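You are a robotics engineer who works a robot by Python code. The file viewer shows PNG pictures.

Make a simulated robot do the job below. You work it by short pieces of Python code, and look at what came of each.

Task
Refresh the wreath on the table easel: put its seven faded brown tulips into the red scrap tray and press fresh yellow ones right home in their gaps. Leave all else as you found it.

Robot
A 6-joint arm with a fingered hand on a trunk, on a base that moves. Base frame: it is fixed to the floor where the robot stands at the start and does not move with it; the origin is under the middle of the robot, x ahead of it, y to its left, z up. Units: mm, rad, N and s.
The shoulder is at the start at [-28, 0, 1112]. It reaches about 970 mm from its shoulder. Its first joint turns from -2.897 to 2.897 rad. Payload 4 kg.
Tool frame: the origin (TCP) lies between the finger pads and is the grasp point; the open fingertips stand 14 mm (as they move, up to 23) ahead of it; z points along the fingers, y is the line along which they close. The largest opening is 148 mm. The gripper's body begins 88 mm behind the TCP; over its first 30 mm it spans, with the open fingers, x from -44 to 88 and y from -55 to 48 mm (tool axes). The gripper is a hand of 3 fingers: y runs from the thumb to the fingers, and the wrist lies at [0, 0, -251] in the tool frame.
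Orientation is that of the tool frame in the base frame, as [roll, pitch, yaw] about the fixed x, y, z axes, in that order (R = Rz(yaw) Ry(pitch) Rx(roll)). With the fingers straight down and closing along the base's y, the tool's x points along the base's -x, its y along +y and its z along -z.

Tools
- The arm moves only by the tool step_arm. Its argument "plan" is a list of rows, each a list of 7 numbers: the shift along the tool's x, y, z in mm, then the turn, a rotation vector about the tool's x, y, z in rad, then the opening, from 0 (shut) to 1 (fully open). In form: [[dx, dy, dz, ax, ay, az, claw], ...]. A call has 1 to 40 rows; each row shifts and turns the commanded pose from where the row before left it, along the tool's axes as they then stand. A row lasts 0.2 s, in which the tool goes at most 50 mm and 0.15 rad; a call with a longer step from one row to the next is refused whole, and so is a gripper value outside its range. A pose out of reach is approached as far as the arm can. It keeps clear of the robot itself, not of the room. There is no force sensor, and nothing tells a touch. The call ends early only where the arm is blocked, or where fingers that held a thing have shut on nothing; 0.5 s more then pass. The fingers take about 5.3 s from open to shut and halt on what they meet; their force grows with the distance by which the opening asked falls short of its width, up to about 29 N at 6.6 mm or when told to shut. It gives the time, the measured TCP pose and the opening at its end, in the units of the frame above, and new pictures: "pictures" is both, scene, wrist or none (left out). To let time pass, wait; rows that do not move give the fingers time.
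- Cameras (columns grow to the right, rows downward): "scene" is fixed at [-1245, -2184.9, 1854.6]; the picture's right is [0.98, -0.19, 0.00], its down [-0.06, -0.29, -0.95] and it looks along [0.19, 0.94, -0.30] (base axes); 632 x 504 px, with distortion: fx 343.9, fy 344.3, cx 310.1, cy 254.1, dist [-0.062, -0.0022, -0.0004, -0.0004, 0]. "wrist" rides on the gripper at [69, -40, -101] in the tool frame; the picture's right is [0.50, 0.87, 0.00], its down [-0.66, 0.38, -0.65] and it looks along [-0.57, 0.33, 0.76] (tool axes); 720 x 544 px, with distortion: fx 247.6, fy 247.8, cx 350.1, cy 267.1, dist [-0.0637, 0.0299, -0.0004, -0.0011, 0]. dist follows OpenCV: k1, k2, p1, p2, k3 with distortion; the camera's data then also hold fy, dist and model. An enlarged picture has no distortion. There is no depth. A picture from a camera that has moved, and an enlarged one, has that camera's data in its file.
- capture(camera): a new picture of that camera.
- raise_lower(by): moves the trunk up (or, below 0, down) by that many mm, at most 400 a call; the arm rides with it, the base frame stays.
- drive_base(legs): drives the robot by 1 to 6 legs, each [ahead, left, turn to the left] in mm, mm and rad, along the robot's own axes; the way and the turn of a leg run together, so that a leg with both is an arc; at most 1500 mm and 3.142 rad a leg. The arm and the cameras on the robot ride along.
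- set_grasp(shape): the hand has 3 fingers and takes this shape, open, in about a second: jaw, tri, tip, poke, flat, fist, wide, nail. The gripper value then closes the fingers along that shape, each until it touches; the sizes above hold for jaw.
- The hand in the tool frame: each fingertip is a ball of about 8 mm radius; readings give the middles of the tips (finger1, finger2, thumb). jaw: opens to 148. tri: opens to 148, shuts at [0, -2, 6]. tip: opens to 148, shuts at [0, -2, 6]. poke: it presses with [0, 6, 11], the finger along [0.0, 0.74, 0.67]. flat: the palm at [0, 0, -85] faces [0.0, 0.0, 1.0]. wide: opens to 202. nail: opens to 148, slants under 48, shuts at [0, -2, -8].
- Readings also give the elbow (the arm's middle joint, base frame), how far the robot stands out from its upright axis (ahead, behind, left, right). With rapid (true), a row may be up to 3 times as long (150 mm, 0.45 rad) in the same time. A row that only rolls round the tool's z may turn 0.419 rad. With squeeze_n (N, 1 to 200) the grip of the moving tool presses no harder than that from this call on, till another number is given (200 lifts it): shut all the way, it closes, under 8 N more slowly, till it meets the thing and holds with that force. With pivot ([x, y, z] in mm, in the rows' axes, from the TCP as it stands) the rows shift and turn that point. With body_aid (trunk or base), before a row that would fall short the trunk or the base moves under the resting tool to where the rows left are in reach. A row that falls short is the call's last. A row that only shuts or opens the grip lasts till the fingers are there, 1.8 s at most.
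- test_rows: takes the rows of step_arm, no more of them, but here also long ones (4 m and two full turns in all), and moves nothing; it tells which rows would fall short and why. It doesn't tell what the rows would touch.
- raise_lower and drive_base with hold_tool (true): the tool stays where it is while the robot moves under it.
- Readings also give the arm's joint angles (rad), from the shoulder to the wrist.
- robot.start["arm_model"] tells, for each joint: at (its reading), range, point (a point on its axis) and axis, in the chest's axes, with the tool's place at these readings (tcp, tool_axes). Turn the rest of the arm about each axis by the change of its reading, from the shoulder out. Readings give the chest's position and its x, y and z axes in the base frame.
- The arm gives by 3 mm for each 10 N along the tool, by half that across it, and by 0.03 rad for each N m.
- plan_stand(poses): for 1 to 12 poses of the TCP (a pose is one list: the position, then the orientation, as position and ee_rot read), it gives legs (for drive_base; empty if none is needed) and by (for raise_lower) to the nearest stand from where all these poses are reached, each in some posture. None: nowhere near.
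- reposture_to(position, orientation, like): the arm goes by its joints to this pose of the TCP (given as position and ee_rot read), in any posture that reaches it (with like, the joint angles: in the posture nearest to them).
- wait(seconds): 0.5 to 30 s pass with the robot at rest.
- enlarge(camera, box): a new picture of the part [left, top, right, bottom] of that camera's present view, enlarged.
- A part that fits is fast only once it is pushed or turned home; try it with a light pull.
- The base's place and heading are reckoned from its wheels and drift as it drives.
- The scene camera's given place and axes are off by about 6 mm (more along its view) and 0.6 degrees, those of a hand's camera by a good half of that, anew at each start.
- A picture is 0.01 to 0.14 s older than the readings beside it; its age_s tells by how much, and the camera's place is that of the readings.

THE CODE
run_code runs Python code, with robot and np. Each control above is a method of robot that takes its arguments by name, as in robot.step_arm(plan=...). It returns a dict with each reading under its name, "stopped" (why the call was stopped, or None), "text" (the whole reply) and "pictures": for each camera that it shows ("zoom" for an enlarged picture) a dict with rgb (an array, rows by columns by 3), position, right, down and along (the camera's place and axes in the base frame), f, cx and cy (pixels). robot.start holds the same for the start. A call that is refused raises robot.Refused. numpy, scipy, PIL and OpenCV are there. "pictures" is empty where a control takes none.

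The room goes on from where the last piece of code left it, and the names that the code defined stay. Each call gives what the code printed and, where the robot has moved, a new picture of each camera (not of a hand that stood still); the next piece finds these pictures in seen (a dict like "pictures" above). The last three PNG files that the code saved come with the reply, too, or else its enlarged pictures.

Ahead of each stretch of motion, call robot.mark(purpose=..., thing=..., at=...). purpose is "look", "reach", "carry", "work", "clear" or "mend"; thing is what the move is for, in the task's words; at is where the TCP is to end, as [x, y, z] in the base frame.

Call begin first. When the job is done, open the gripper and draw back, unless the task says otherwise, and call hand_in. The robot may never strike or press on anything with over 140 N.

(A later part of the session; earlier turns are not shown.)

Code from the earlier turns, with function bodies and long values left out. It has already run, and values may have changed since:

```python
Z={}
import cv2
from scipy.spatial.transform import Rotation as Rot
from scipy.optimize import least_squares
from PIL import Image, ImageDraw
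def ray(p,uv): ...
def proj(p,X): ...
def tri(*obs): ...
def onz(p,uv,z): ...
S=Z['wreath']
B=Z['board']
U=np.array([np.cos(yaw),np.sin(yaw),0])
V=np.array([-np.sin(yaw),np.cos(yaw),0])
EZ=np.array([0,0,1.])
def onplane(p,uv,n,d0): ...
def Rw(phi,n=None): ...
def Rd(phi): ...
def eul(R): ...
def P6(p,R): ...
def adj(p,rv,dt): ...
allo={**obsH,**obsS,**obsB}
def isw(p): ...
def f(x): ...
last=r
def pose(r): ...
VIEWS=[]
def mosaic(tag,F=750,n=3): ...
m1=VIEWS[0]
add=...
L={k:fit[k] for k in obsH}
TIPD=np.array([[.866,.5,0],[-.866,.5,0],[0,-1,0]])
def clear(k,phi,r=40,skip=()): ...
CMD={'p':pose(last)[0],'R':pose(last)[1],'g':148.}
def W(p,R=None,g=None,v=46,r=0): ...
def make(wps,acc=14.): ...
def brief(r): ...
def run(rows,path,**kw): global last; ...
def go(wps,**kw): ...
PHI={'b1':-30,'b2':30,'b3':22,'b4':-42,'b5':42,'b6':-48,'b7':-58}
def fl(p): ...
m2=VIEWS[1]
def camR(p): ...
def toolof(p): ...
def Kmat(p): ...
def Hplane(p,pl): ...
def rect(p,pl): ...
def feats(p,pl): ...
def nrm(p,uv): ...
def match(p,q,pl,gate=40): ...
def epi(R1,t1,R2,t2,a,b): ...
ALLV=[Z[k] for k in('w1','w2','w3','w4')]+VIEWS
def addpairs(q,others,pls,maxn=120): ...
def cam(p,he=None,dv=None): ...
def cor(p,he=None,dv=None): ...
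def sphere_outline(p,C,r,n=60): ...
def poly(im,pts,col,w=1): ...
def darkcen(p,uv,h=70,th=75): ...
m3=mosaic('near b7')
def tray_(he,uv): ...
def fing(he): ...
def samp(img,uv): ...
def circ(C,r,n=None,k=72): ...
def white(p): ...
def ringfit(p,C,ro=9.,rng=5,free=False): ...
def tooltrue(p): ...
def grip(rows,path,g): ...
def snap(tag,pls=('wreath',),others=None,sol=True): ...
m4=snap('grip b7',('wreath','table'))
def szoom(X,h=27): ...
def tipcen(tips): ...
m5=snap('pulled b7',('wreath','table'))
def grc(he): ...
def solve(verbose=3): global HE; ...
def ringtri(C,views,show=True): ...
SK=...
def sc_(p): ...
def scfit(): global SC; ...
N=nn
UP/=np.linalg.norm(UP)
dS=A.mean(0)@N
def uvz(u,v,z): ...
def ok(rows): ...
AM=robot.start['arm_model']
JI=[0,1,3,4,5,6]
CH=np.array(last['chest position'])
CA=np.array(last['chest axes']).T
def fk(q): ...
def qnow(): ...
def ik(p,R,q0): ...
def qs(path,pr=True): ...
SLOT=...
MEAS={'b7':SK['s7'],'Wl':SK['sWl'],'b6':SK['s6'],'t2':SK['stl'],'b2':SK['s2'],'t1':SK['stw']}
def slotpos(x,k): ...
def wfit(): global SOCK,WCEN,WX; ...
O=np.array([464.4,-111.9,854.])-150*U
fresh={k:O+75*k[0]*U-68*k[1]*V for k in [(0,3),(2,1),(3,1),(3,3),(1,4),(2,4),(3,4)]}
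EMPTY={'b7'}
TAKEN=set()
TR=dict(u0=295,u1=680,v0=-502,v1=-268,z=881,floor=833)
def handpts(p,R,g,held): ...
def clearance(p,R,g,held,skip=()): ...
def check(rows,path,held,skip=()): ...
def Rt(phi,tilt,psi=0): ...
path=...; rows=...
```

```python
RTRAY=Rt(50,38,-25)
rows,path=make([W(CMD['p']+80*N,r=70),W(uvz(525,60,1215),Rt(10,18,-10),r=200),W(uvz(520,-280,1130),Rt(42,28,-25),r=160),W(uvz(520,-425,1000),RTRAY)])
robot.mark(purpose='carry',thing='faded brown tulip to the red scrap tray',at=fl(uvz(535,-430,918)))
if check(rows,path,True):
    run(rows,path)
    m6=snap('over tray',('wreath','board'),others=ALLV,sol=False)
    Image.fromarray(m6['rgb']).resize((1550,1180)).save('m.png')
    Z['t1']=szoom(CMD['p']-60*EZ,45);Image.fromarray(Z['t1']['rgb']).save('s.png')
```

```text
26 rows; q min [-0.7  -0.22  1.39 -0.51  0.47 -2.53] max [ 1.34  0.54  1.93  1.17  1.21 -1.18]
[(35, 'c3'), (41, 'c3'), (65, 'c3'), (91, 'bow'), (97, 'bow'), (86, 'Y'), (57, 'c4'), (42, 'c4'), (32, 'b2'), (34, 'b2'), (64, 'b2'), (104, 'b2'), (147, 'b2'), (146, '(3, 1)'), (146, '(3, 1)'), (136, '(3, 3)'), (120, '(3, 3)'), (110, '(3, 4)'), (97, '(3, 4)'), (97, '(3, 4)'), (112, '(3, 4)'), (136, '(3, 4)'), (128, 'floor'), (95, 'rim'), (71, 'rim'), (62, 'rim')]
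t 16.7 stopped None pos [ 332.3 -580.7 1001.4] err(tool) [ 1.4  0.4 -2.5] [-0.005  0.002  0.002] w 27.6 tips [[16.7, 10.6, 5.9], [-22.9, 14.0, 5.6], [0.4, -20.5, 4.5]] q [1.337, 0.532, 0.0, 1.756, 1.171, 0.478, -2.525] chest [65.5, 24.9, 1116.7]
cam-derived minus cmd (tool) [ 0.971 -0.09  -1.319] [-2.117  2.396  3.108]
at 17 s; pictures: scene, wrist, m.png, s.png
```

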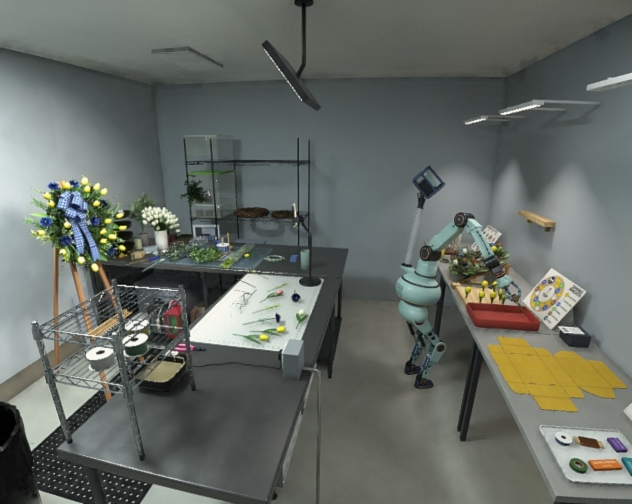

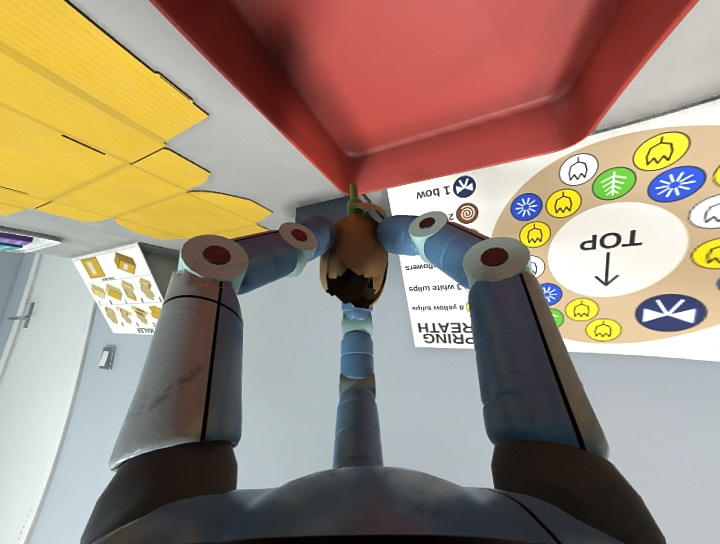

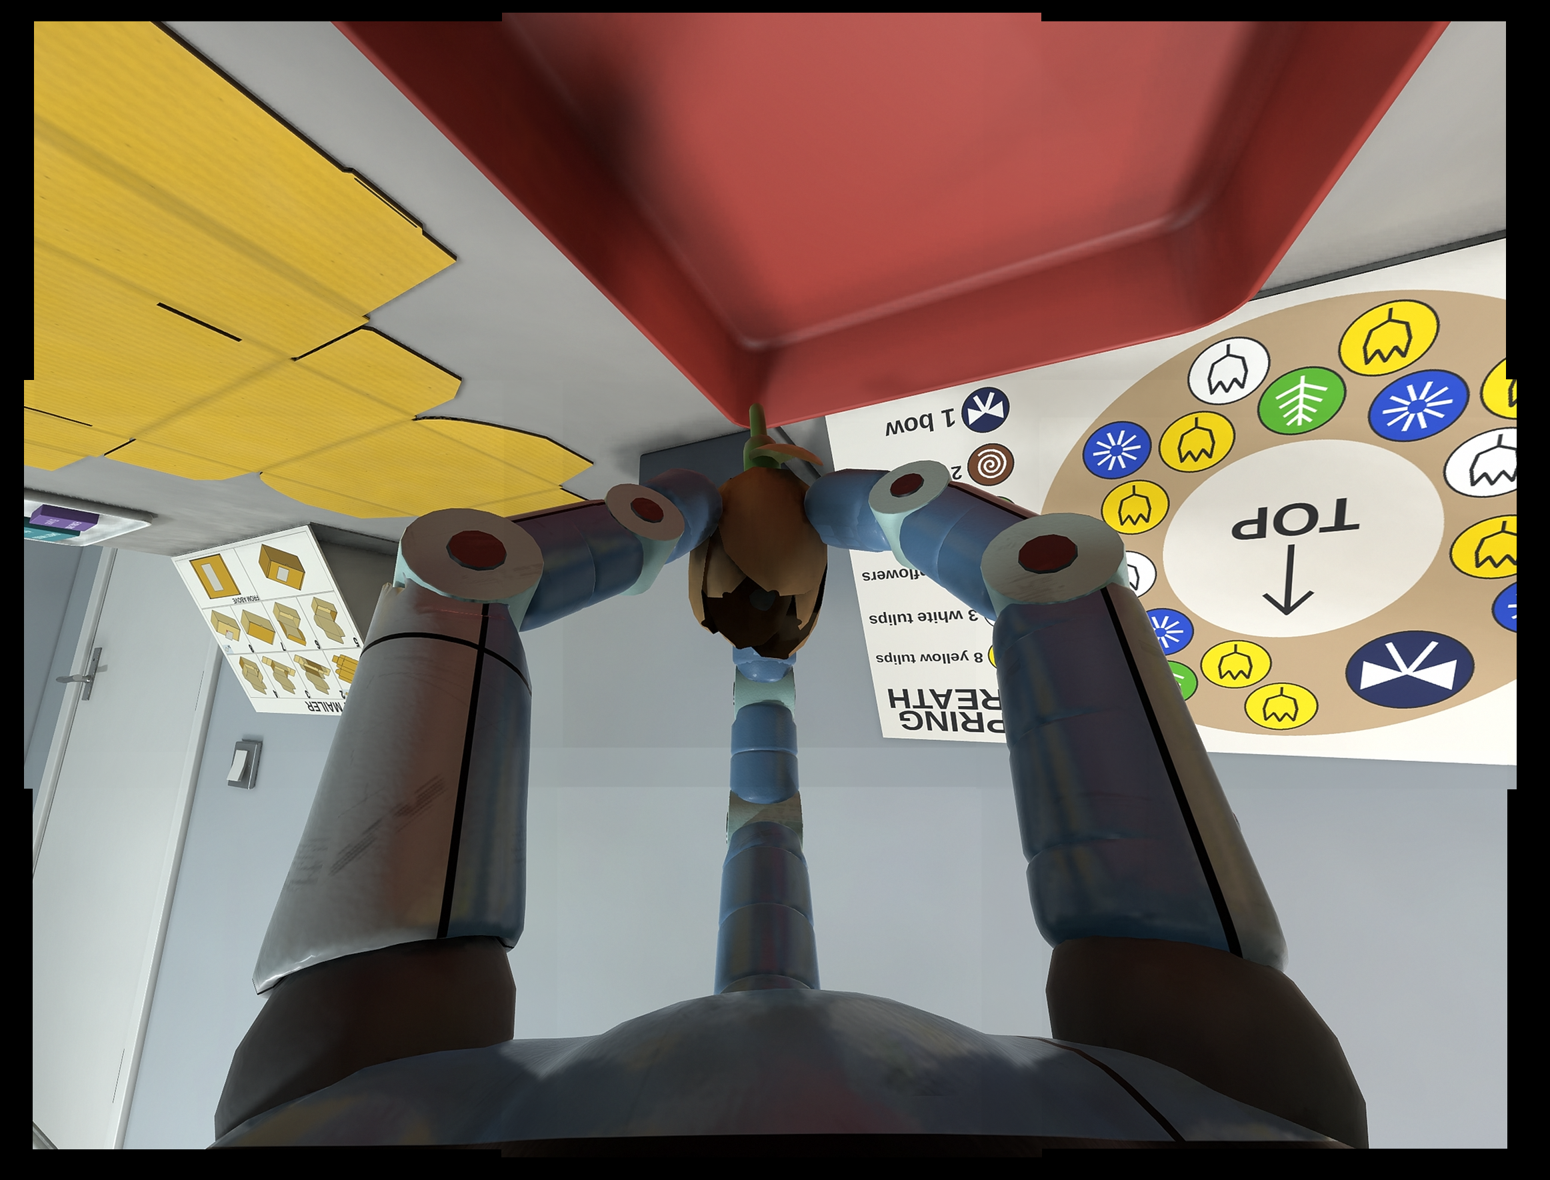

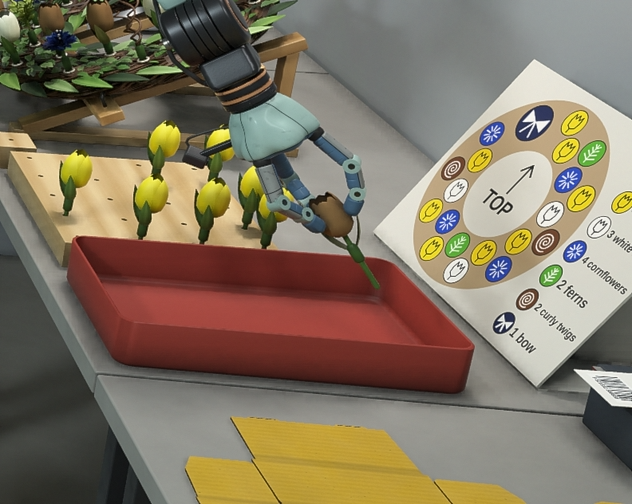

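```python
def uv_(X): return np.array([X@U,X@V,X[2]]).round(1)
c6=cor(m6)
for a,b in [((752,428),(472,348)),((1235,316),(400,261)),((455,260),(327,426)),((592,463),(521,470))]:
    X,e=tri((c6,np.array(a)*1.5),(sc_(Z['t1']),b));print(uv_(X),e)
print([uv_(onz(c6,np.array(a)*1.5,881)) for a in[(332,22),(730,420),(800,420),(1200,327),(1255,297),(1450,22)]])
print([uv_(onz(c6,np.array(a)*1.5,833)) for a in[(505,22),(745,345),(1195,215)]])
X,e=tri((c6,np.array((756,409))*1.5),(sc_(Z['t1']),(378,286)));t,R=tooltrue(m6);print(X,e,R.T@(X-t))
X,e=tri((cor(m5),(1139,608)),(sc_(Z['p7']),(352,335)));t,R=tooltrue(m5);print(X,e,R.T@(X-t))
t,R=tooltrue(m4);print('socket in grip frame',R.T@(SK['s7']-t))
h7,e=tri((cor(m1),add['b7']),(cor(m2),(1156,594)),(cor(m3),(1130,703)),(cor(m4),(1133,838)));d=h7-SK['s7'];print(d@UP,d@V,d@N,R.T@(h7-t))
h6,e=tri((cor(m1),add['b6']),(cor(m2),(1699,586)),(cor(Z['w2']),(550,180)),(sc_(S),(110,145)));d=h6-SK['s6'];print(d@UP,d@V,d@N,e)
for k in ['b1','b2','b3','b4','b5','b6','b7','Y','Wr','Wf','Wl']:
    print(k,[ (lambda d:(round(d@UP,1),round(d@V,1)))(onplane(cor(p),uv,N,dS+60)-SOCK[k]) for p,uv in allo[k] if isw(p)], proj(sc_(S),SOCK[k]+60*N)-allo[k][0][1])
```

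```text
[ 667.4 -493.8  878.1] [1.1, 1.1]
[ 685.5 -260.7  871.9] [3.1, 3.1]
[ 514.8 -581.3  824.5] [24.2, 24.2]
[ 675.1 -645.6  839.7] [29.6, 29.6]
[array([ 451.2, -499.4,  881. ]), array([ 650.4, -499.6,  881. ]), array([ 667.9, -462.8,  881. ]), array([ 666.2, -280.7,  881. ]), array([ 653.2, -267.5,  881. ]), array([ 559.3, -267.6,  881. ])]
[array([ 486. , -492.1,  833. ]), array([ 652.8, -490.9,  833. ]), array([ 657.6, -278. ,  833. ])]
[ 377.87  -627.666  924.546] [0.8, 0.8] [-3.432  2.576 99.625]
[ 672.962  287.304 1039.505] [0.4, 0.4] [ -1.716   2.425 101.498]
socket in grip frame [-2.173  3.091 70.428]
2.6483225712092904 0.17124105253895436 63.86229097208093 [-3.635  0.692  6.571]
2.448247203007886 -1.7085685290452246 65.57314094962766 [1.3, 0.5, 2.2, 1.4]
b1 [] [-3.988  6.653]
b2 [(np.float64(3.6), np.float64(-1.8)), (np.float64(4.1), np.float64(-3.3))] [-4.231  5.917]
b3 [(np.float64(1.6), np.float64(-1.9))] [-3.055  8.481]
b4 [(np.float64(1.8), np.float64(0.1)), (np.float64(0.7), np.float64(-1.2))] [-2.987  8.933]
b5 [(np.float64(1.6), np.float64(0.5)), (np.float64(0.7), np.float64(0.1))] [-0.644  8.358]
b6 [(np.float64(1.8), np.float64(-1.0)), (np.float64(1.3), np.float64(1.9))] [-2.701  6.499]
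b7 [(np.float64(2.3), np.float64(0.9)), (np.float64(2.8), np.float64(1.8))] [-3.374  6.192]
Y [] [-4.87   5.849]
Wr [(np.float64(3.4), np.float64(-1.7))] [-4.022  8.011]
Wf [(np.float64(2.4), np.float64(-0.4)), (np.float64(1.7), np.float64(-1.0))] [-1.787  8.211]
Wl [(np.float64(1.7), np.float64(-0.8)), (np.float64(2.7), np.float64(0.5))] [-2.965  7.655]
at 17 s; pictures: none, as the robot has not moved
```

```python
TR.update(u1=667,v0=-499,v1=-267,z=879,floor=832)
go([W(uvz(540,-420,913),v=25)])
robot.mark(purpose='clear',thing='faded brown tulip in the red scrap tray',at=fl(uvz(530,-410,965)))
rows,path=make([W(uvz(530,-410,965),g=58,v=25)])
run([[0,0,0,0,0,0,58/148.]]+rows,path)
Z['t2']=szoom(CMD['p']-40*EZ,45);Image.fromarray(Z['t2']['rgb']).save('s.png')
Z['w_']=szoom(WCEN+30*N,22)
def drawtulip(im,p,s,n,k=1,col=(255,0,0),h=64):
    poly(im,(proj(p,np.array([s,s+95*n]))+.5)*k-.5,col);poly(im,(proj(p,circ(s+h*n,18,n))+.5)*k-.5,col)
im=cv2.resize(Z['w_']['rgb'],None,fx=2.5,fy=2.5,interpolation=cv2.INTER_CUBIC)
for k in ['b1','b2','b3','b4','b5','b6','Y','Wr','Wf','Wl']: drawtulip(im,sc_(Z['w_']),SOCK[k],N,2.5)
poly(im,(proj(sc_(Z['w_']),circ(SOCK['b7'],8.6))+.5)*2.5-.5,(255,0,0))
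Image.fromarray(im).save('o.png')
im=cv2.resize(B['rgb'],None,fx=2.5,fy=2.5,interpolation=cv2.INTER_CUBIC)
for k in fresh: drawtulip(im,sc_(B),fresh[k],EZ,2.5,h=72)
Image.fromarray(im).save('o2.png')
```

```text
t 18.1 stopped None pos [ 354.3 -586.8  913.8] err(tool) [-1.5  0.5  0.2] [-0.001  0.001  0.003] w 27.7 tips [[16.7, 10.6, 5.9], [-22.2, 15.0, 6.4], [0.4, -20.5, 4.5]] q [1.276, 0.7, 0.0, 1.744, 1.522, 0.4, -2.864] chest [65.5, 24.9, 1116.7]
t 20.3 stopped None pos [ 348.8 -570.4  966.2] err(tool) [ 1.2  1.9 -1.6] [-0.001  0.001  0.003] w 58.5 tips [[31.8, 18.5, 6.0], [-32.1, 18.4, 6.2], [-0.3, -36.3, 5.5]] q [1.293, 0.576, 0.0, 1.796, 1.349, 0.421, -2.69] chest [65.5, 25.0, 1116.7]
at 20 s; pictures: scene, wrist, s.png, o.png, o2.png
```

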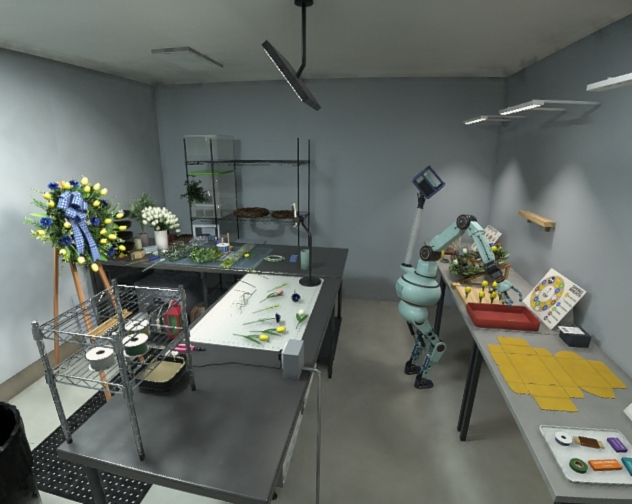

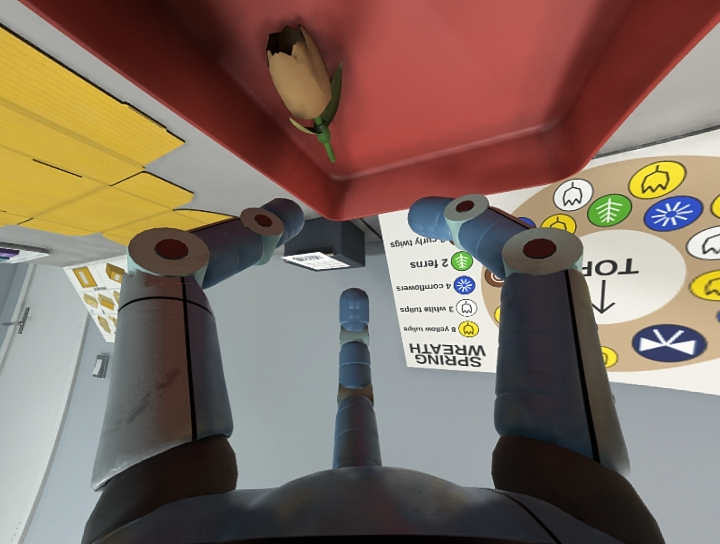

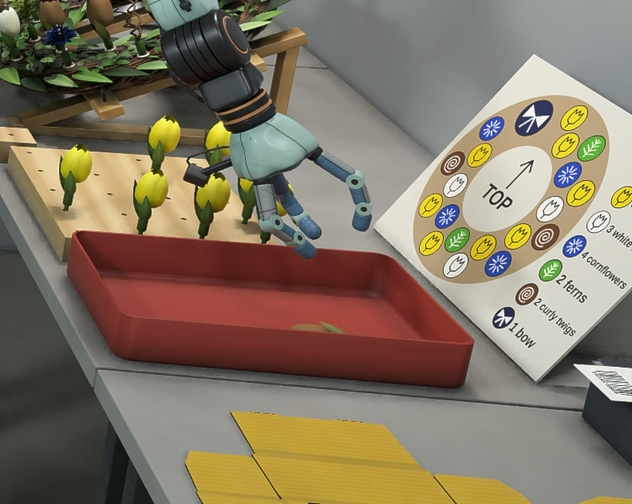

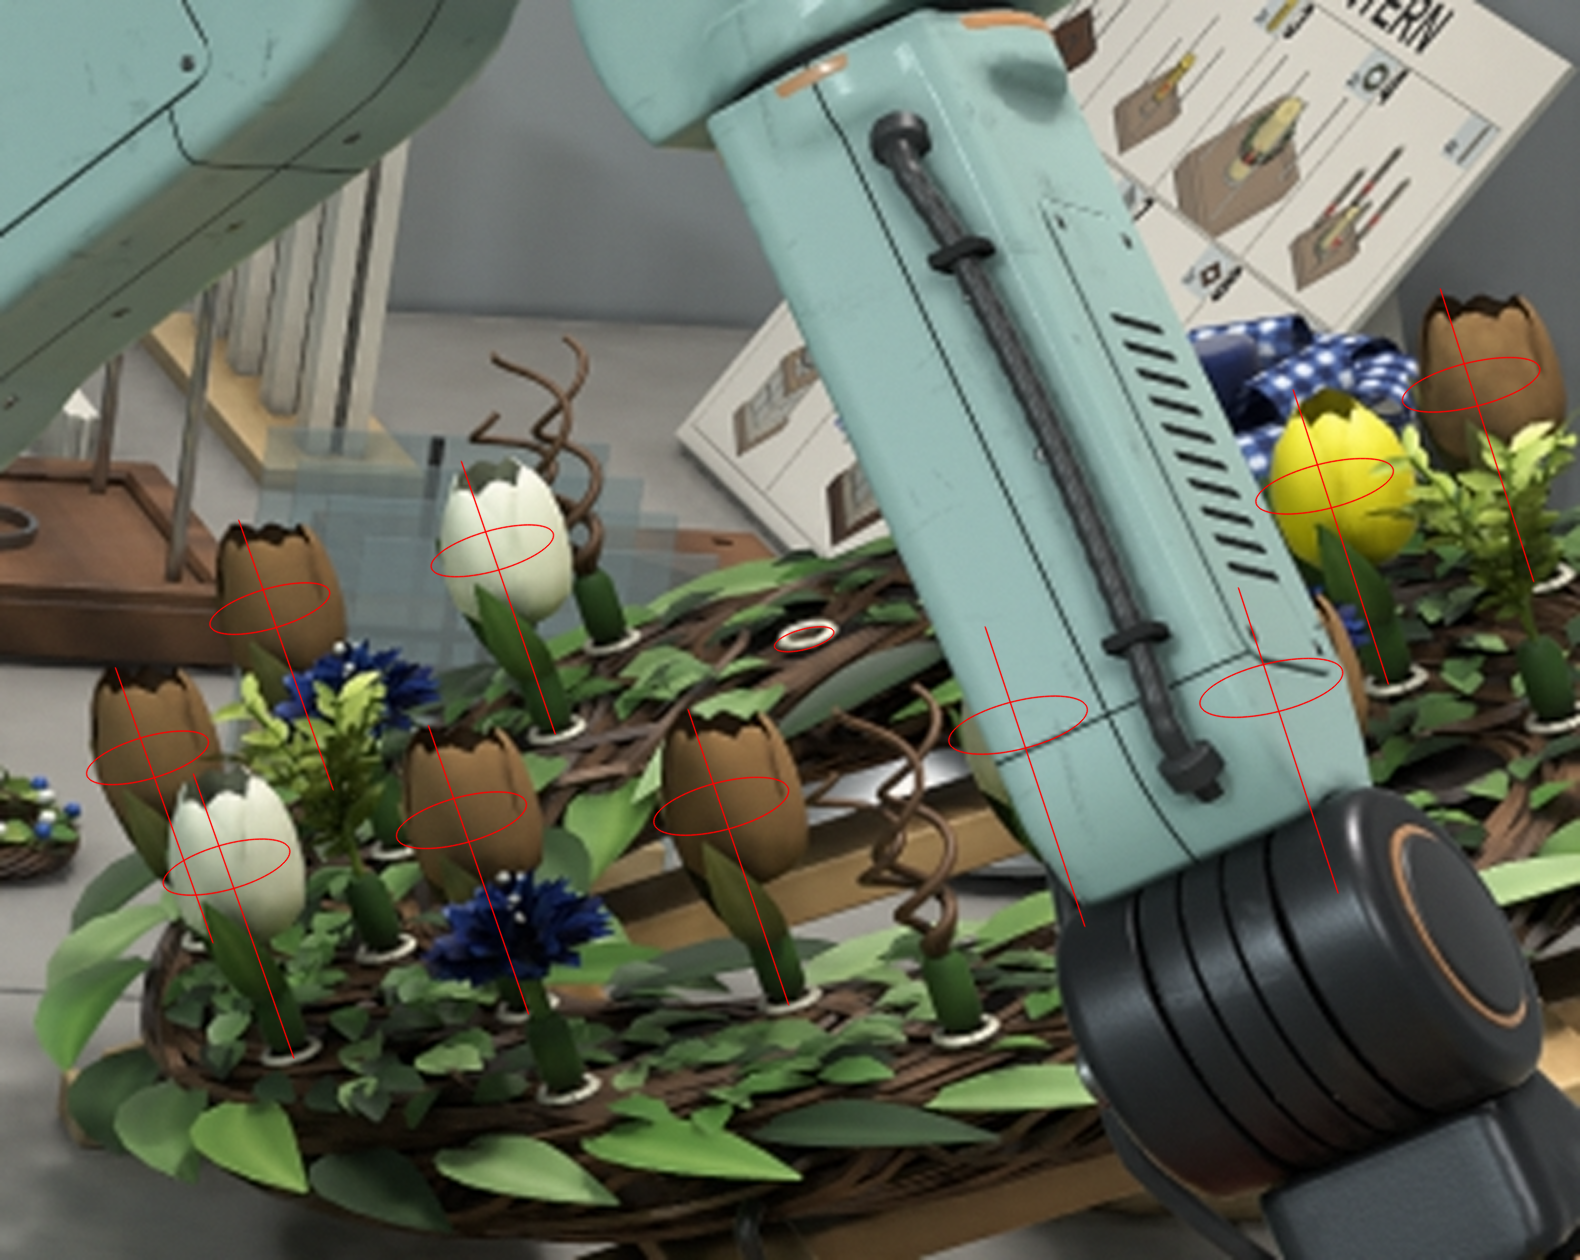

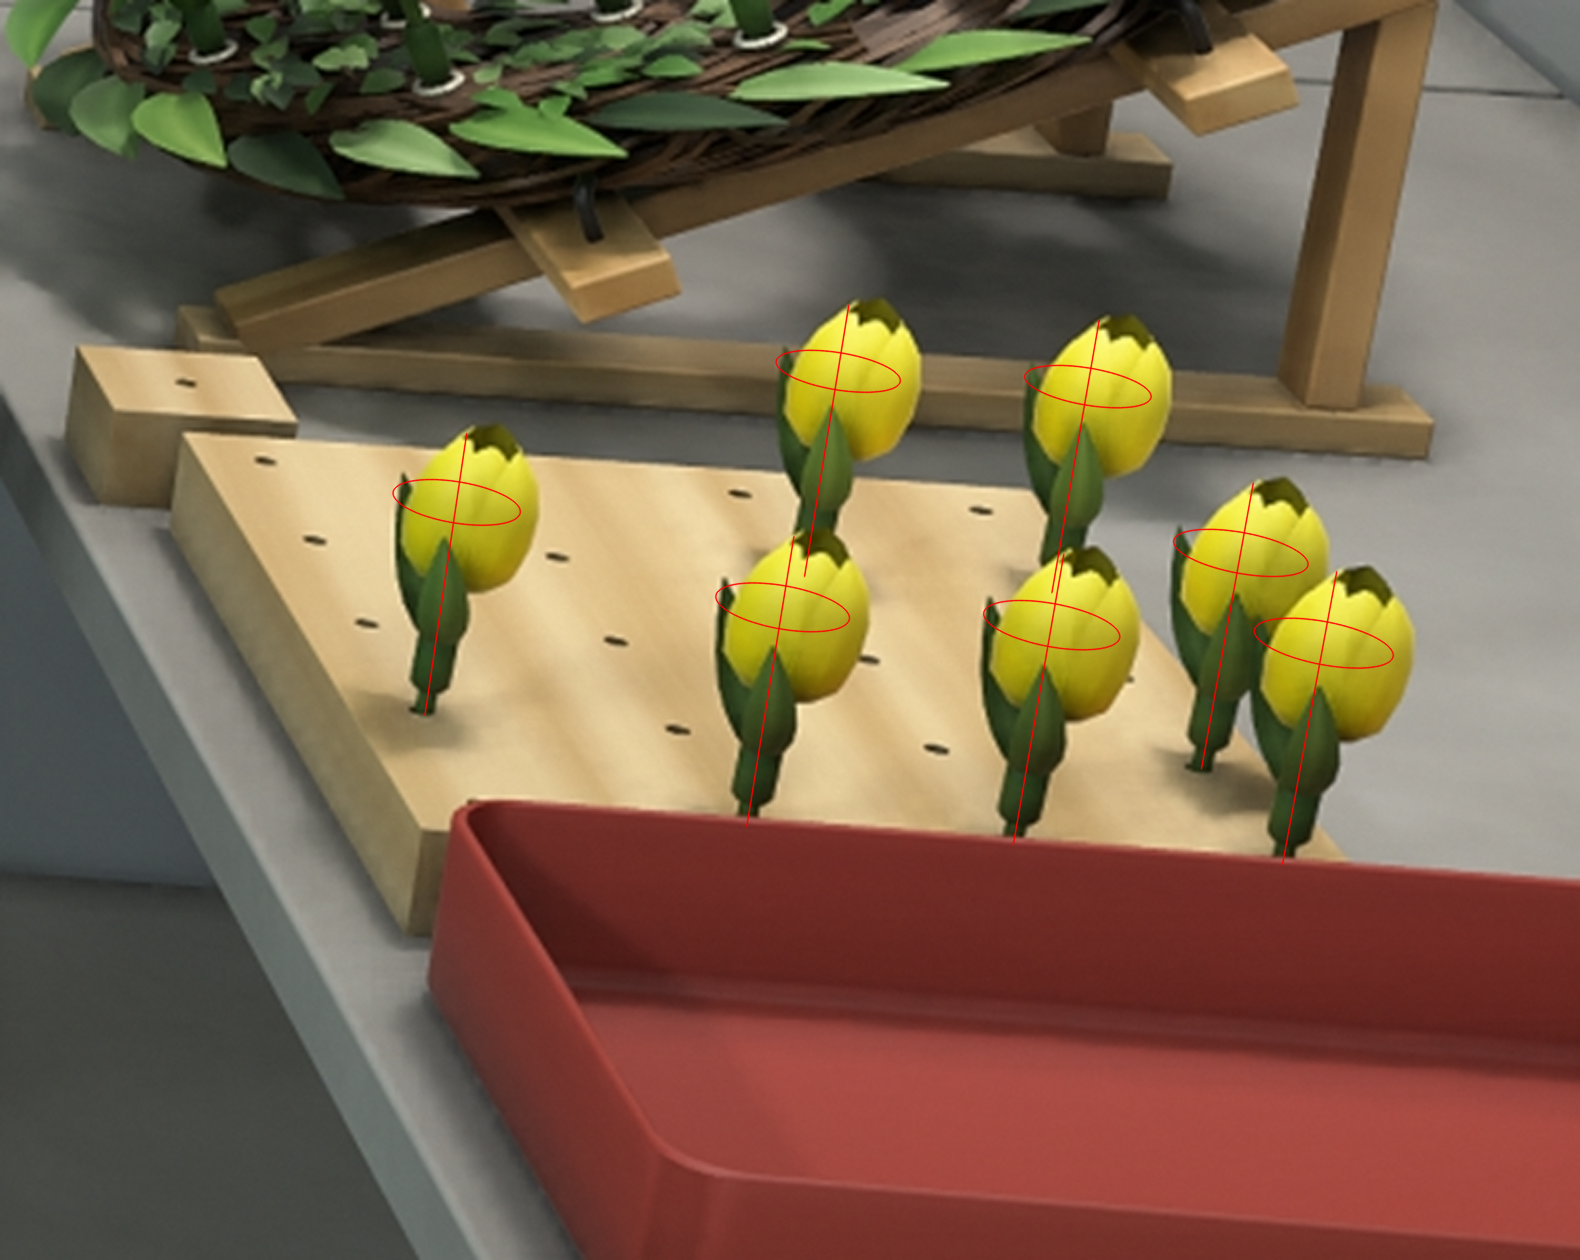

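```python
q0=np.array([-0.3,0.1,1.7,-.4,.9,-1.3])
for k in PHI:
    print(k,uv_(SOCK[k]),[ik(SOCK[k]+h*N,Rw(PHI[k]),q0)[0].round(2) for h in(65,130,200)])
for k in fresh:
    print(k,uv_(fresh[k]),[ik(fresh[k]+h*EZ,Rd(40),np.array([1,0.1,1.7,0,1.2,-1.8]))[0].round(2) for h in(70,130,220)])
k='b6';G=SOCK[k]+2*UP+65*N
rows,path=make([W(uvz(510,-300,1090),Rt(42,25,-22),g=50,r=110),W(uvz(450,130,1130),Rt(0,8,0),r=200),W(G+115*N,Rw(PHI[k]),r=60),W(G+52*N,v=25)])
robot.mark(purpose='reach',thing='faded brown tulip',at=fl(G))
if check(rows,path,False,skip=(k,)):
    run(rows,path)
    m=snap('pre b6',('wreath','table'),others=[m1,m2,m3,m5])
    im=m['rgb'].copy();poly(im,proj(cor(m),circ(SOCK[k]+2*UP+62*N,17)),(255,0,0));poly(im,proj(cor(m),circ(SOCK[k],8.6)),(255,0,0));poly(im,proj(cor(m),circ(SOCK['b7'],8.6)),(255,0,0))
    Image.fromarray(im[200:1200,500:1800]).save('m.png')
```

```text
b1 [ 694.   373.7 1061.3] [array([-0.23,  0.43,  1.27, -0.31,  0.96, -1.38]), array([-0.26,  0.35,  1.24, -0.31,  1.08, -1.38]), array([-0.3 ,  0.28,  1.16, -0.31,  1.23, -1.39])]
b2 [ 593.7  203.  1016.3] [array([ 0.  ,  0.04,  2.  , -0.26,  0.57, -0.5 ]), array([-0.02, -0.08,  1.97, -0.23,  0.73, -0.52]), array([-0.06, -0.2 ,  1.91, -0.22,  0.91, -0.53])]
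b3 [469.4 246.5 960.7] [array([-0.28, -0.07,  2.35, -0.67,  0.46,  0.01]), array([-0.35, -0.23,  2.32, -0.53,  0.65, -0.11]), array([-0.44, -0.37,  2.25, -0.46,  0.88, -0.15])]
b4 [414.9 298.2 936.7] [array([-0.53, -0.01,  2.39, -0.87,  0.52, -0.69]), array([-0.62, -0.17,  2.36, -0.69,  0.7 , -0.84]), array([-0.73, -0.31,  2.29, -0.59,  0.93, -0.9 ])]
b5 [357.8 426.9 911.8] [array([-0.85,  0.24,  2.16, -0.87,  0.68,  1.06]), array([-0.93,  0.11,  2.13, -0.74,  0.82,  0.96]), array([-1.03,  0.01,  2.07, -0.65,  1.01,  0.9 ])]
b6 [410.  515.7 935.7] [array([-0.82,  0.4 ,  1.78, -0.7 ,  0.81, -0.75]), array([-0.89,  0.3 ,  1.76, -0.64,  0.94, -0.8 ]), array([-0.96,  0.22,  1.69, -0.59,  1.1 , -0.83])]
b7 [540.5 512.3 993.4] [array([-0.61,  0.46,  1.46, -0.54,  0.92, -1.34]), array([-0.66,  0.37,  1.43, -0.51,  1.04, -1.35]), array([-0.72,  0.3 ,  1.37, -0.5 ,  1.19, -1.37])]
(0, 3) [ 323.7 -142.   854. ] [array([ 1.08,  0.17,  2.44,  0.28,  0.48, -1.83]), array([ 1.1 ,  0.02,  2.38,  0.21,  0.68, -1.77]), array([ 1.14, -0.15,  2.25,  0.16,  0.98, -1.74])]
(2, 1) [473.7  -6.  854. ] [array([ 0.54,  0.27,  2.17,  0.14,  0.58, -1.16]), array([ 0.55,  0.15,  2.13,  0.11,  0.75, -1.14]), array([ 0.57,  0.01,  2.01,  0.09,  1.01, -1.12])]
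(3, 1) [548.7  -6.  854. ] [array([ 0.51,  0.4 ,  1.92,  0.11,  0.7 , -1.1 ]), array([ 0.52,  0.3 ,  1.87,  0.1 ,  0.84, -1.09]), array([ 0.54,  0.19,  1.76,  0.08,  1.07, -1.08])]
(3, 3) [ 548.7 -142.   854. ] [array([ 0.78,  0.5 ,  1.78,  0.15,  0.77, -1.39]), array([ 0.8 ,  0.41,  1.74,  0.13,  0.9 , -1.38]), array([ 0.81,  0.3 ,  1.62,  0.12,  1.12, -1.37])]
(1, 4) [ 398.7 -210.   854. ] [array([ 1.08,  0.36,  2.11,  0.22,  0.62, -1.77]), array([ 1.1 ,  0.24,  2.07,  0.18,  0.78, -1.74]), array([ 1.13,  0.11,  1.95,  0.15,  1.03, -1.72])]
(2, 4) [ 473.7 -210.   854. ] [array([ 0.98,  0.46,  1.9 ,  0.18,  0.71, -1.63]), array([ 1.  ,  0.35,  1.86,  0.16,  0.85, -1.61]), array([ 1.02,  0.24,  1.75,  0.14,  1.08, -1.59])]
(3, 4) [ 548.7 -210.   854. ] [array([ 0.9 ,  0.58,  1.66,  0.15,  0.83, -1.51]), array([ 0.91,  0.49,  1.61,  0.14,  0.96, -1.5 ]), array([ 0.93,  0.39,  1.5 ,  0.13,  1.17, -1.49])]
26 rows; q min [-0.9  -0.26  1.75 -0.65  0.42 -2.63] max [ 1.29  0.56  2.16  1.28  1.02 -0.79]
[(98, 'rim'), (105, '(2, 4)'), (103, '(2, 4)'), (105, '(2, 4)'), (109, '(2, 4)'), (114, '(2, 4)'), (126, '(2, 4)'), (133, '(2, 4)'), (149, '(2, 4)'), (141, '(2, 1)'), (142, '(2, 1)'), (126, 't1'), (93, 't1'), (66, 't1'), (45, 't1'), (50, 't1'), (54, 't1'), (69, 'b3'), (70, 'f1'), (60, 'f1'), (67, 'f1'), (81, 'Wl'), (75, 'c2'), (56, 'Wl'), (38, 'Wl'), (30, 'Wl')]
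t 26.0 stopped None pos [ 527.   350.3 1045. ] err(tool) [-2.3 -1.6 -0.6] [ 0.002 -0.002  0.002] w 50.2 tips [[29.0, 16.5, 5.3], [-28.8, 15.4, 6.1], [-0.3, -33.5, 6.1]] q [-0.867, 0.325, 0.0, 1.756, -0.654, 0.92, -0.796] chest [65.4, 24.8, 1116.7]
HE [4.721 1.684 3.088] [-5.596  0.186  8.976] sd [1.467 1.412 1.914] [0.664 0.439 1.911]
4 grip b7 [ 1.3 -0.3 -1.4] [0.  0.1 0.4]
5 pulled b7 [0.1 0.7 1.4] [-0.4  0.1 -0.5]
7 pre b6 [-0.7  1.  -1. ] [ 0.3 -0.6 -0.1]
pairs [(1, 7, 79, 0.35), (1, 7, 120, 0.3), (2, 7, 40, 0.39), (2, 7, 100, 0.39), (3, 7, 45, 0.55), (3, 7, 106, 0.37), (5, 7, 49, 0.43), (5, 7, 79, 0.48)]
cam-derived minus cmd (tool) [-1.748 -1.392  0.398] [ 5.173 -0.986  2.022]
at 26 s; pictures: scene, wrist, m.png
```

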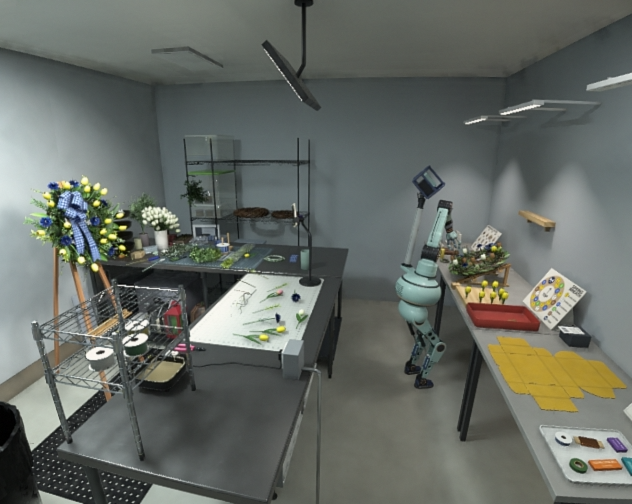

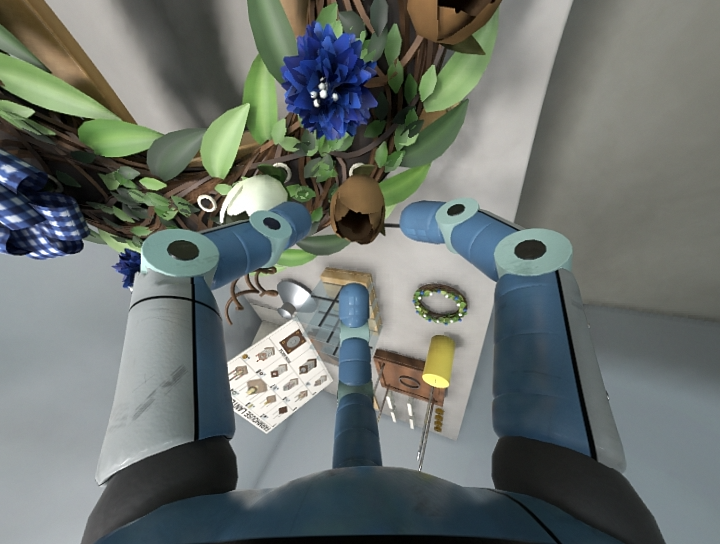

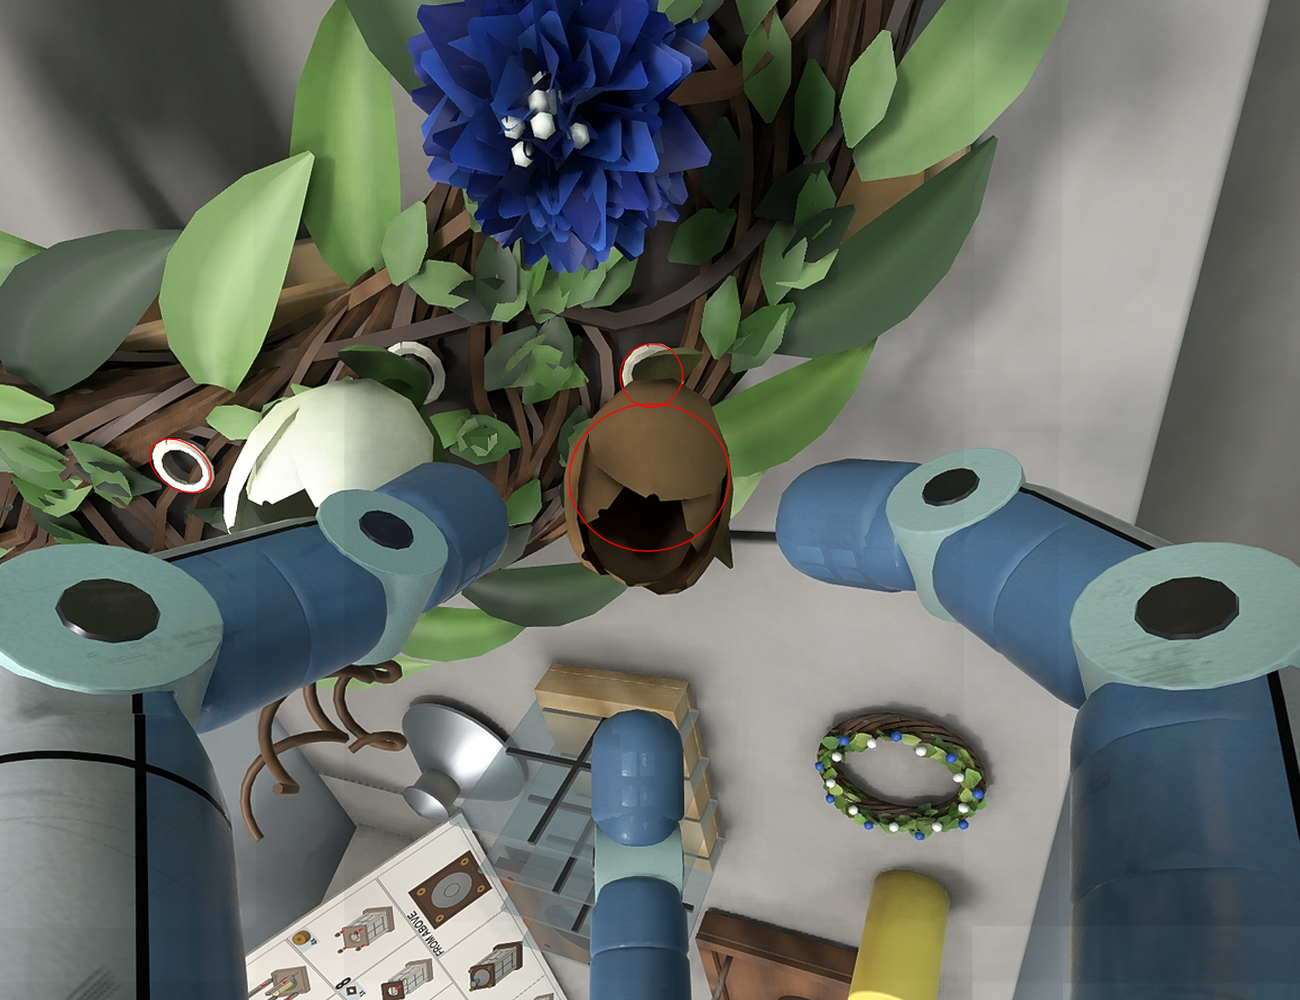

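```python
t,R=tooltrue(m);OFF=t-CMD['p'];print(OFF)
rows,path=make([W(G-OFF*.7,v=15)])
run(*grip(rows,path,0))
m=snap('grip b6',('wreath','table'),others=[m1,m3,VIEWS[-1]])
def gripinfo(m,k):
    t,R=tooltrue(m);tc=tipcen(m['tips']);d=t+R@[tc[0],tc[1],5.7]-SOCK[k]
    print('tipcen',tc,'rel socket (UP,V,N)',np.array([d@UP,d@V,d@N]),'socket in tool',R.T@(SOCK[k]-t))
gripinfo(m,k)
def overlay(m,k,box=(600,400,1700,1200)):
    im=m['rgb'].copy();poly(im,proj(cor(m),circ(SOCK[k]+2*UP+62*N,17)),(255,0,0))
    for j in EMPTY|{k}: poly(im,proj(cor(m),circ(SOCK[j],8.6)),(255,0,0))
    Image.fromarray(im[box[1]:box[3],box[0]:box[2]]).save('m.png')
overlay(m,k)
def qtab(n=99):
    for v in [v for v in VIEWS if 'cmd' in v][-n:]:
        q=np.array(v['joints'])[JI];t,R=tooltrue(v);qc=ik(v['cmd']['p'],v['cmd']['R'],q)[0]
        print(v['tag'],(t-v['cmd']['p']).round(1),(1e3*(ik(t,R,q)[0]-qc)).round(1),(1e3*(q-qc)).round(1))
qtab()
Image.fromarray(szoom(G)['rgb']).save('s.png')
```

```text
[ 2.441 -1.028  0.47 ]
t 29.0 stopped None pos [545.  342.6 996. ] err(tool) [-1.4 -2.1  0.6] [0.004 0.    0.002] w 31.1 tips [[21.4, 11.9, 4.5], [-19.6, 12.1, 4.7], [-0.1, -21.1, 5.4]] q [-0.819, 0.405, 0.0, 1.777, -0.705, 0.815, -0.756] chest [65.5, 24.9, 1116.7]
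HE [4.64  1.843 3.412] [-5.679  0.229  9.435] sd [1.426 1.384 1.838] [0.659 0.438 1.859]
5 pulled b7 [0.2 0.7 1.5] [-0.6  0.2 -0.5]
7 pre b6 [-0.7  1.1 -0.8] [ 0.  -0.5 -0. ]
8 grip b6 [-0.4 -0.2 -0.6] [ 0.8 -0.4 -0.1]
pairs [(1, 8, 49, 0.38), (1, 8, 64, 0.47), (3, 8, 24, 0.46), (3, 8, 59, 0.47), (7, 8, 120, 0.35), (7, 8, 120, 0.32)]
cam-derived minus cmd (tool) [-0.997 -1.104  0.582] [3.179 0.303 2.602]
tipcen [ 0.85   1.785 22.904] rel socket (UP,V,N) [ 0.523  0.328 58.719] socket in tool [ 1.582  2.022 64.419]
grip b7 [-0.7  0.9  0.1] [-2.7  1.  -1.9 -1.4  4.   5.2] [-1.5  0.8 -3.5  0.5  3.7  4.1]
pulled b7 [ 1.4 -2.2  0.9] [ 4.4  0.1 -3.5  1.3  2.7 -4. ] [ 4.5 -1.2 -6.5  3.   4.4 -5.1]
over tray [-0.8  1.4  0.5] [ 2.1 -2.8  3.4 -0.8  4.3  2.1] [ 0.9 -7.3  8.2 -1.2  3.7  3.7]
pre b6 [ 2.2 -0.9  0.5] [ 2.3  2.9 -5.6 -3.2  5.   1. ] [ 2.6  2.1 -5.5 -3.1  4.7  0.5]
grip b6 [ 2.3 -0.9 -0. ] [ 3.1  3.1 -5.  -1.8  2.9  0.8] [ 2.7  2.5 -5.  -1.7  3.1 -0.5]
at 29 s; pictures: scene, wrist, m.png, s.png
```

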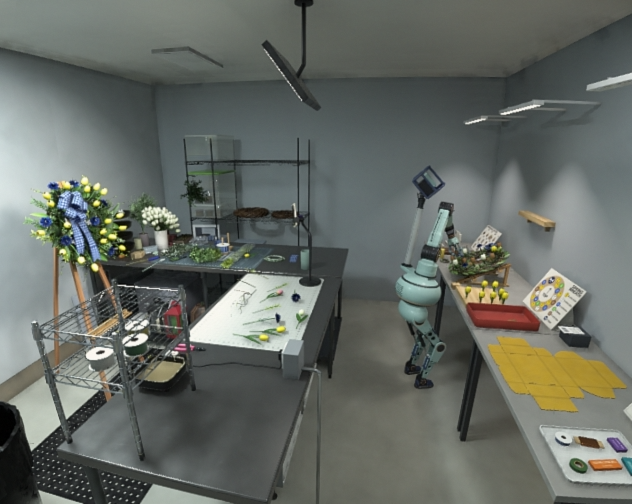

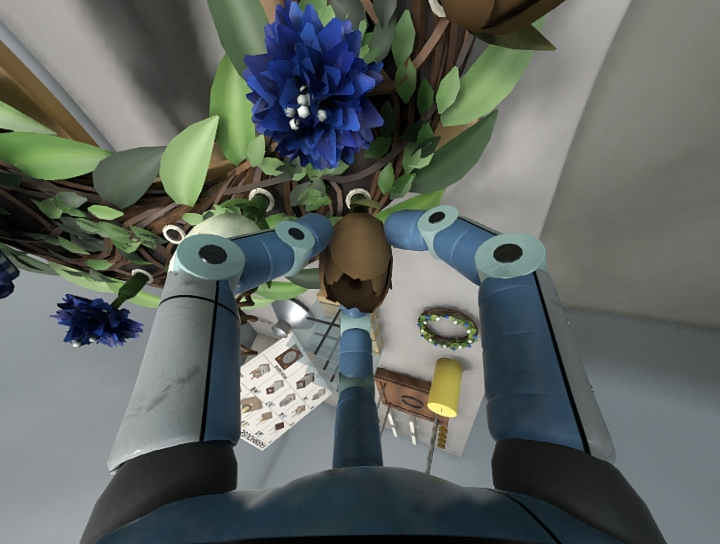

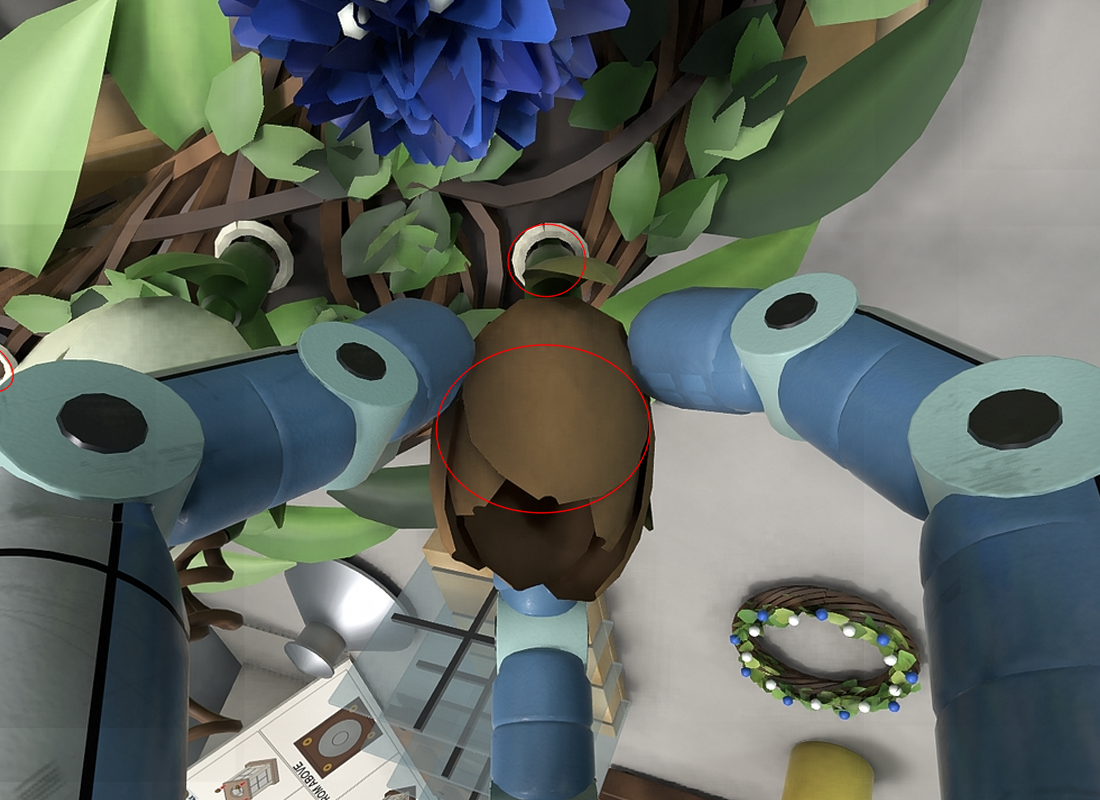

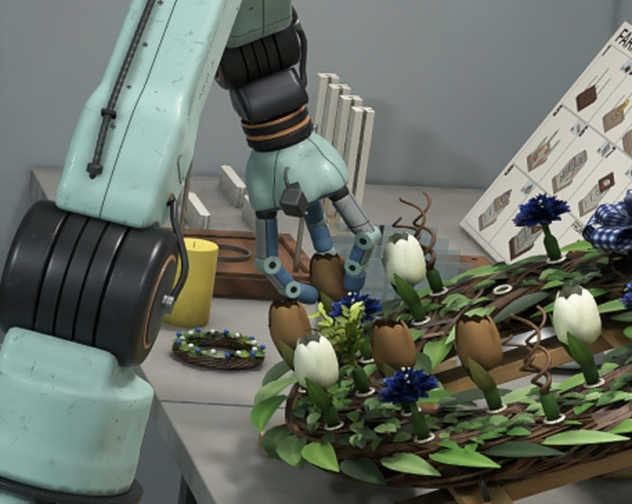

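```python
RTRAY=Rt(62,33,-25)
def pull():
    robot.mark(purpose='work',thing='faded brown tulip',at=fl(CMD['p']+42*N))
    r=go([W(CMD['p']+14*N,v=6),W(CMD['p']+42*N,v=14)]);assert r['stopped'] is None and 24<r['gripper_width']<35
def totray(k,u,v,mid,up=105):
    wps=[W(CMD['p']+up*N,r=60)]+mid+[W(uvz(u-10,v+10,1080),RTRAY,r=110),W(uvz(u,v,918),v=30)]
    return make(wps)
def drop(u,v):
    robot.mark(purpose='clear',thing='faded brown tulip in the red scrap tray',at=fl(uvz(u-5,v+3,968)))
    rows,path=make([W(uvz(u-5,v+3,968),g=56,v=25)]);run([[0,0,0,0,0,0,56/148.]]+rows,path)
    Image.fromarray(szoom(uvz(480,-380,900),45)['rgb']).save('s.png')
pull();EMPTY.add(k)
rows,path=totray(k,545,-355,[W(uvz(470,120,1185),Rt(5,8,0),r=200)])
c_=check(rows,path,True)
```

```text
t 30.5 stopped None pos [ 526.6  350.7 1037. ] err(tool) [-1.1 -0.1 -3. ] [ 0.003 -0.002  0.002] w 31.3 tips [[20.3, 13.1, 4.9], [-19.6, 12.1, 4.7], [0.6, -20.6, 5.1]] q [-0.867, 0.333, 0.0, 1.765, -0.663, 0.904, -0.78] chest [65.5, 24.9, 1116.7]
29 rows; q min [-0.93 -0.27  1.73 -0.65  0.32 -2.47] max [ 1.2   0.6   2.04  1.37  1.11 -0.79]
[(33, 'c2'), (36, 'c2'), (36, 'c2'), (32, 'c2'), (29, 'c2'), (34, 'f1'), (43, 'f1'), (53, 'b4'), (29, 'b3'), (25, 't1'), (1, 't1'), (26, 't1'), (67, 't1'), (111, 't1'), (112, '(2, 1)'), (106, '(3, 1)'), (109, '(3, 3)'), (85, '(3, 3)'), (79, '(3, 3)'), (68, '(3, 4)'), (76, '(3, 4)'), (98, '(3, 4)'), (116, '(3, 4)'), (106, '(3, 4)'), (88, 'rim'), (61, 'floor'), (32, 'floor'), (9, 'floor'), (0, 'floor')]
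at 30 s; pictures: scene, wrist
```

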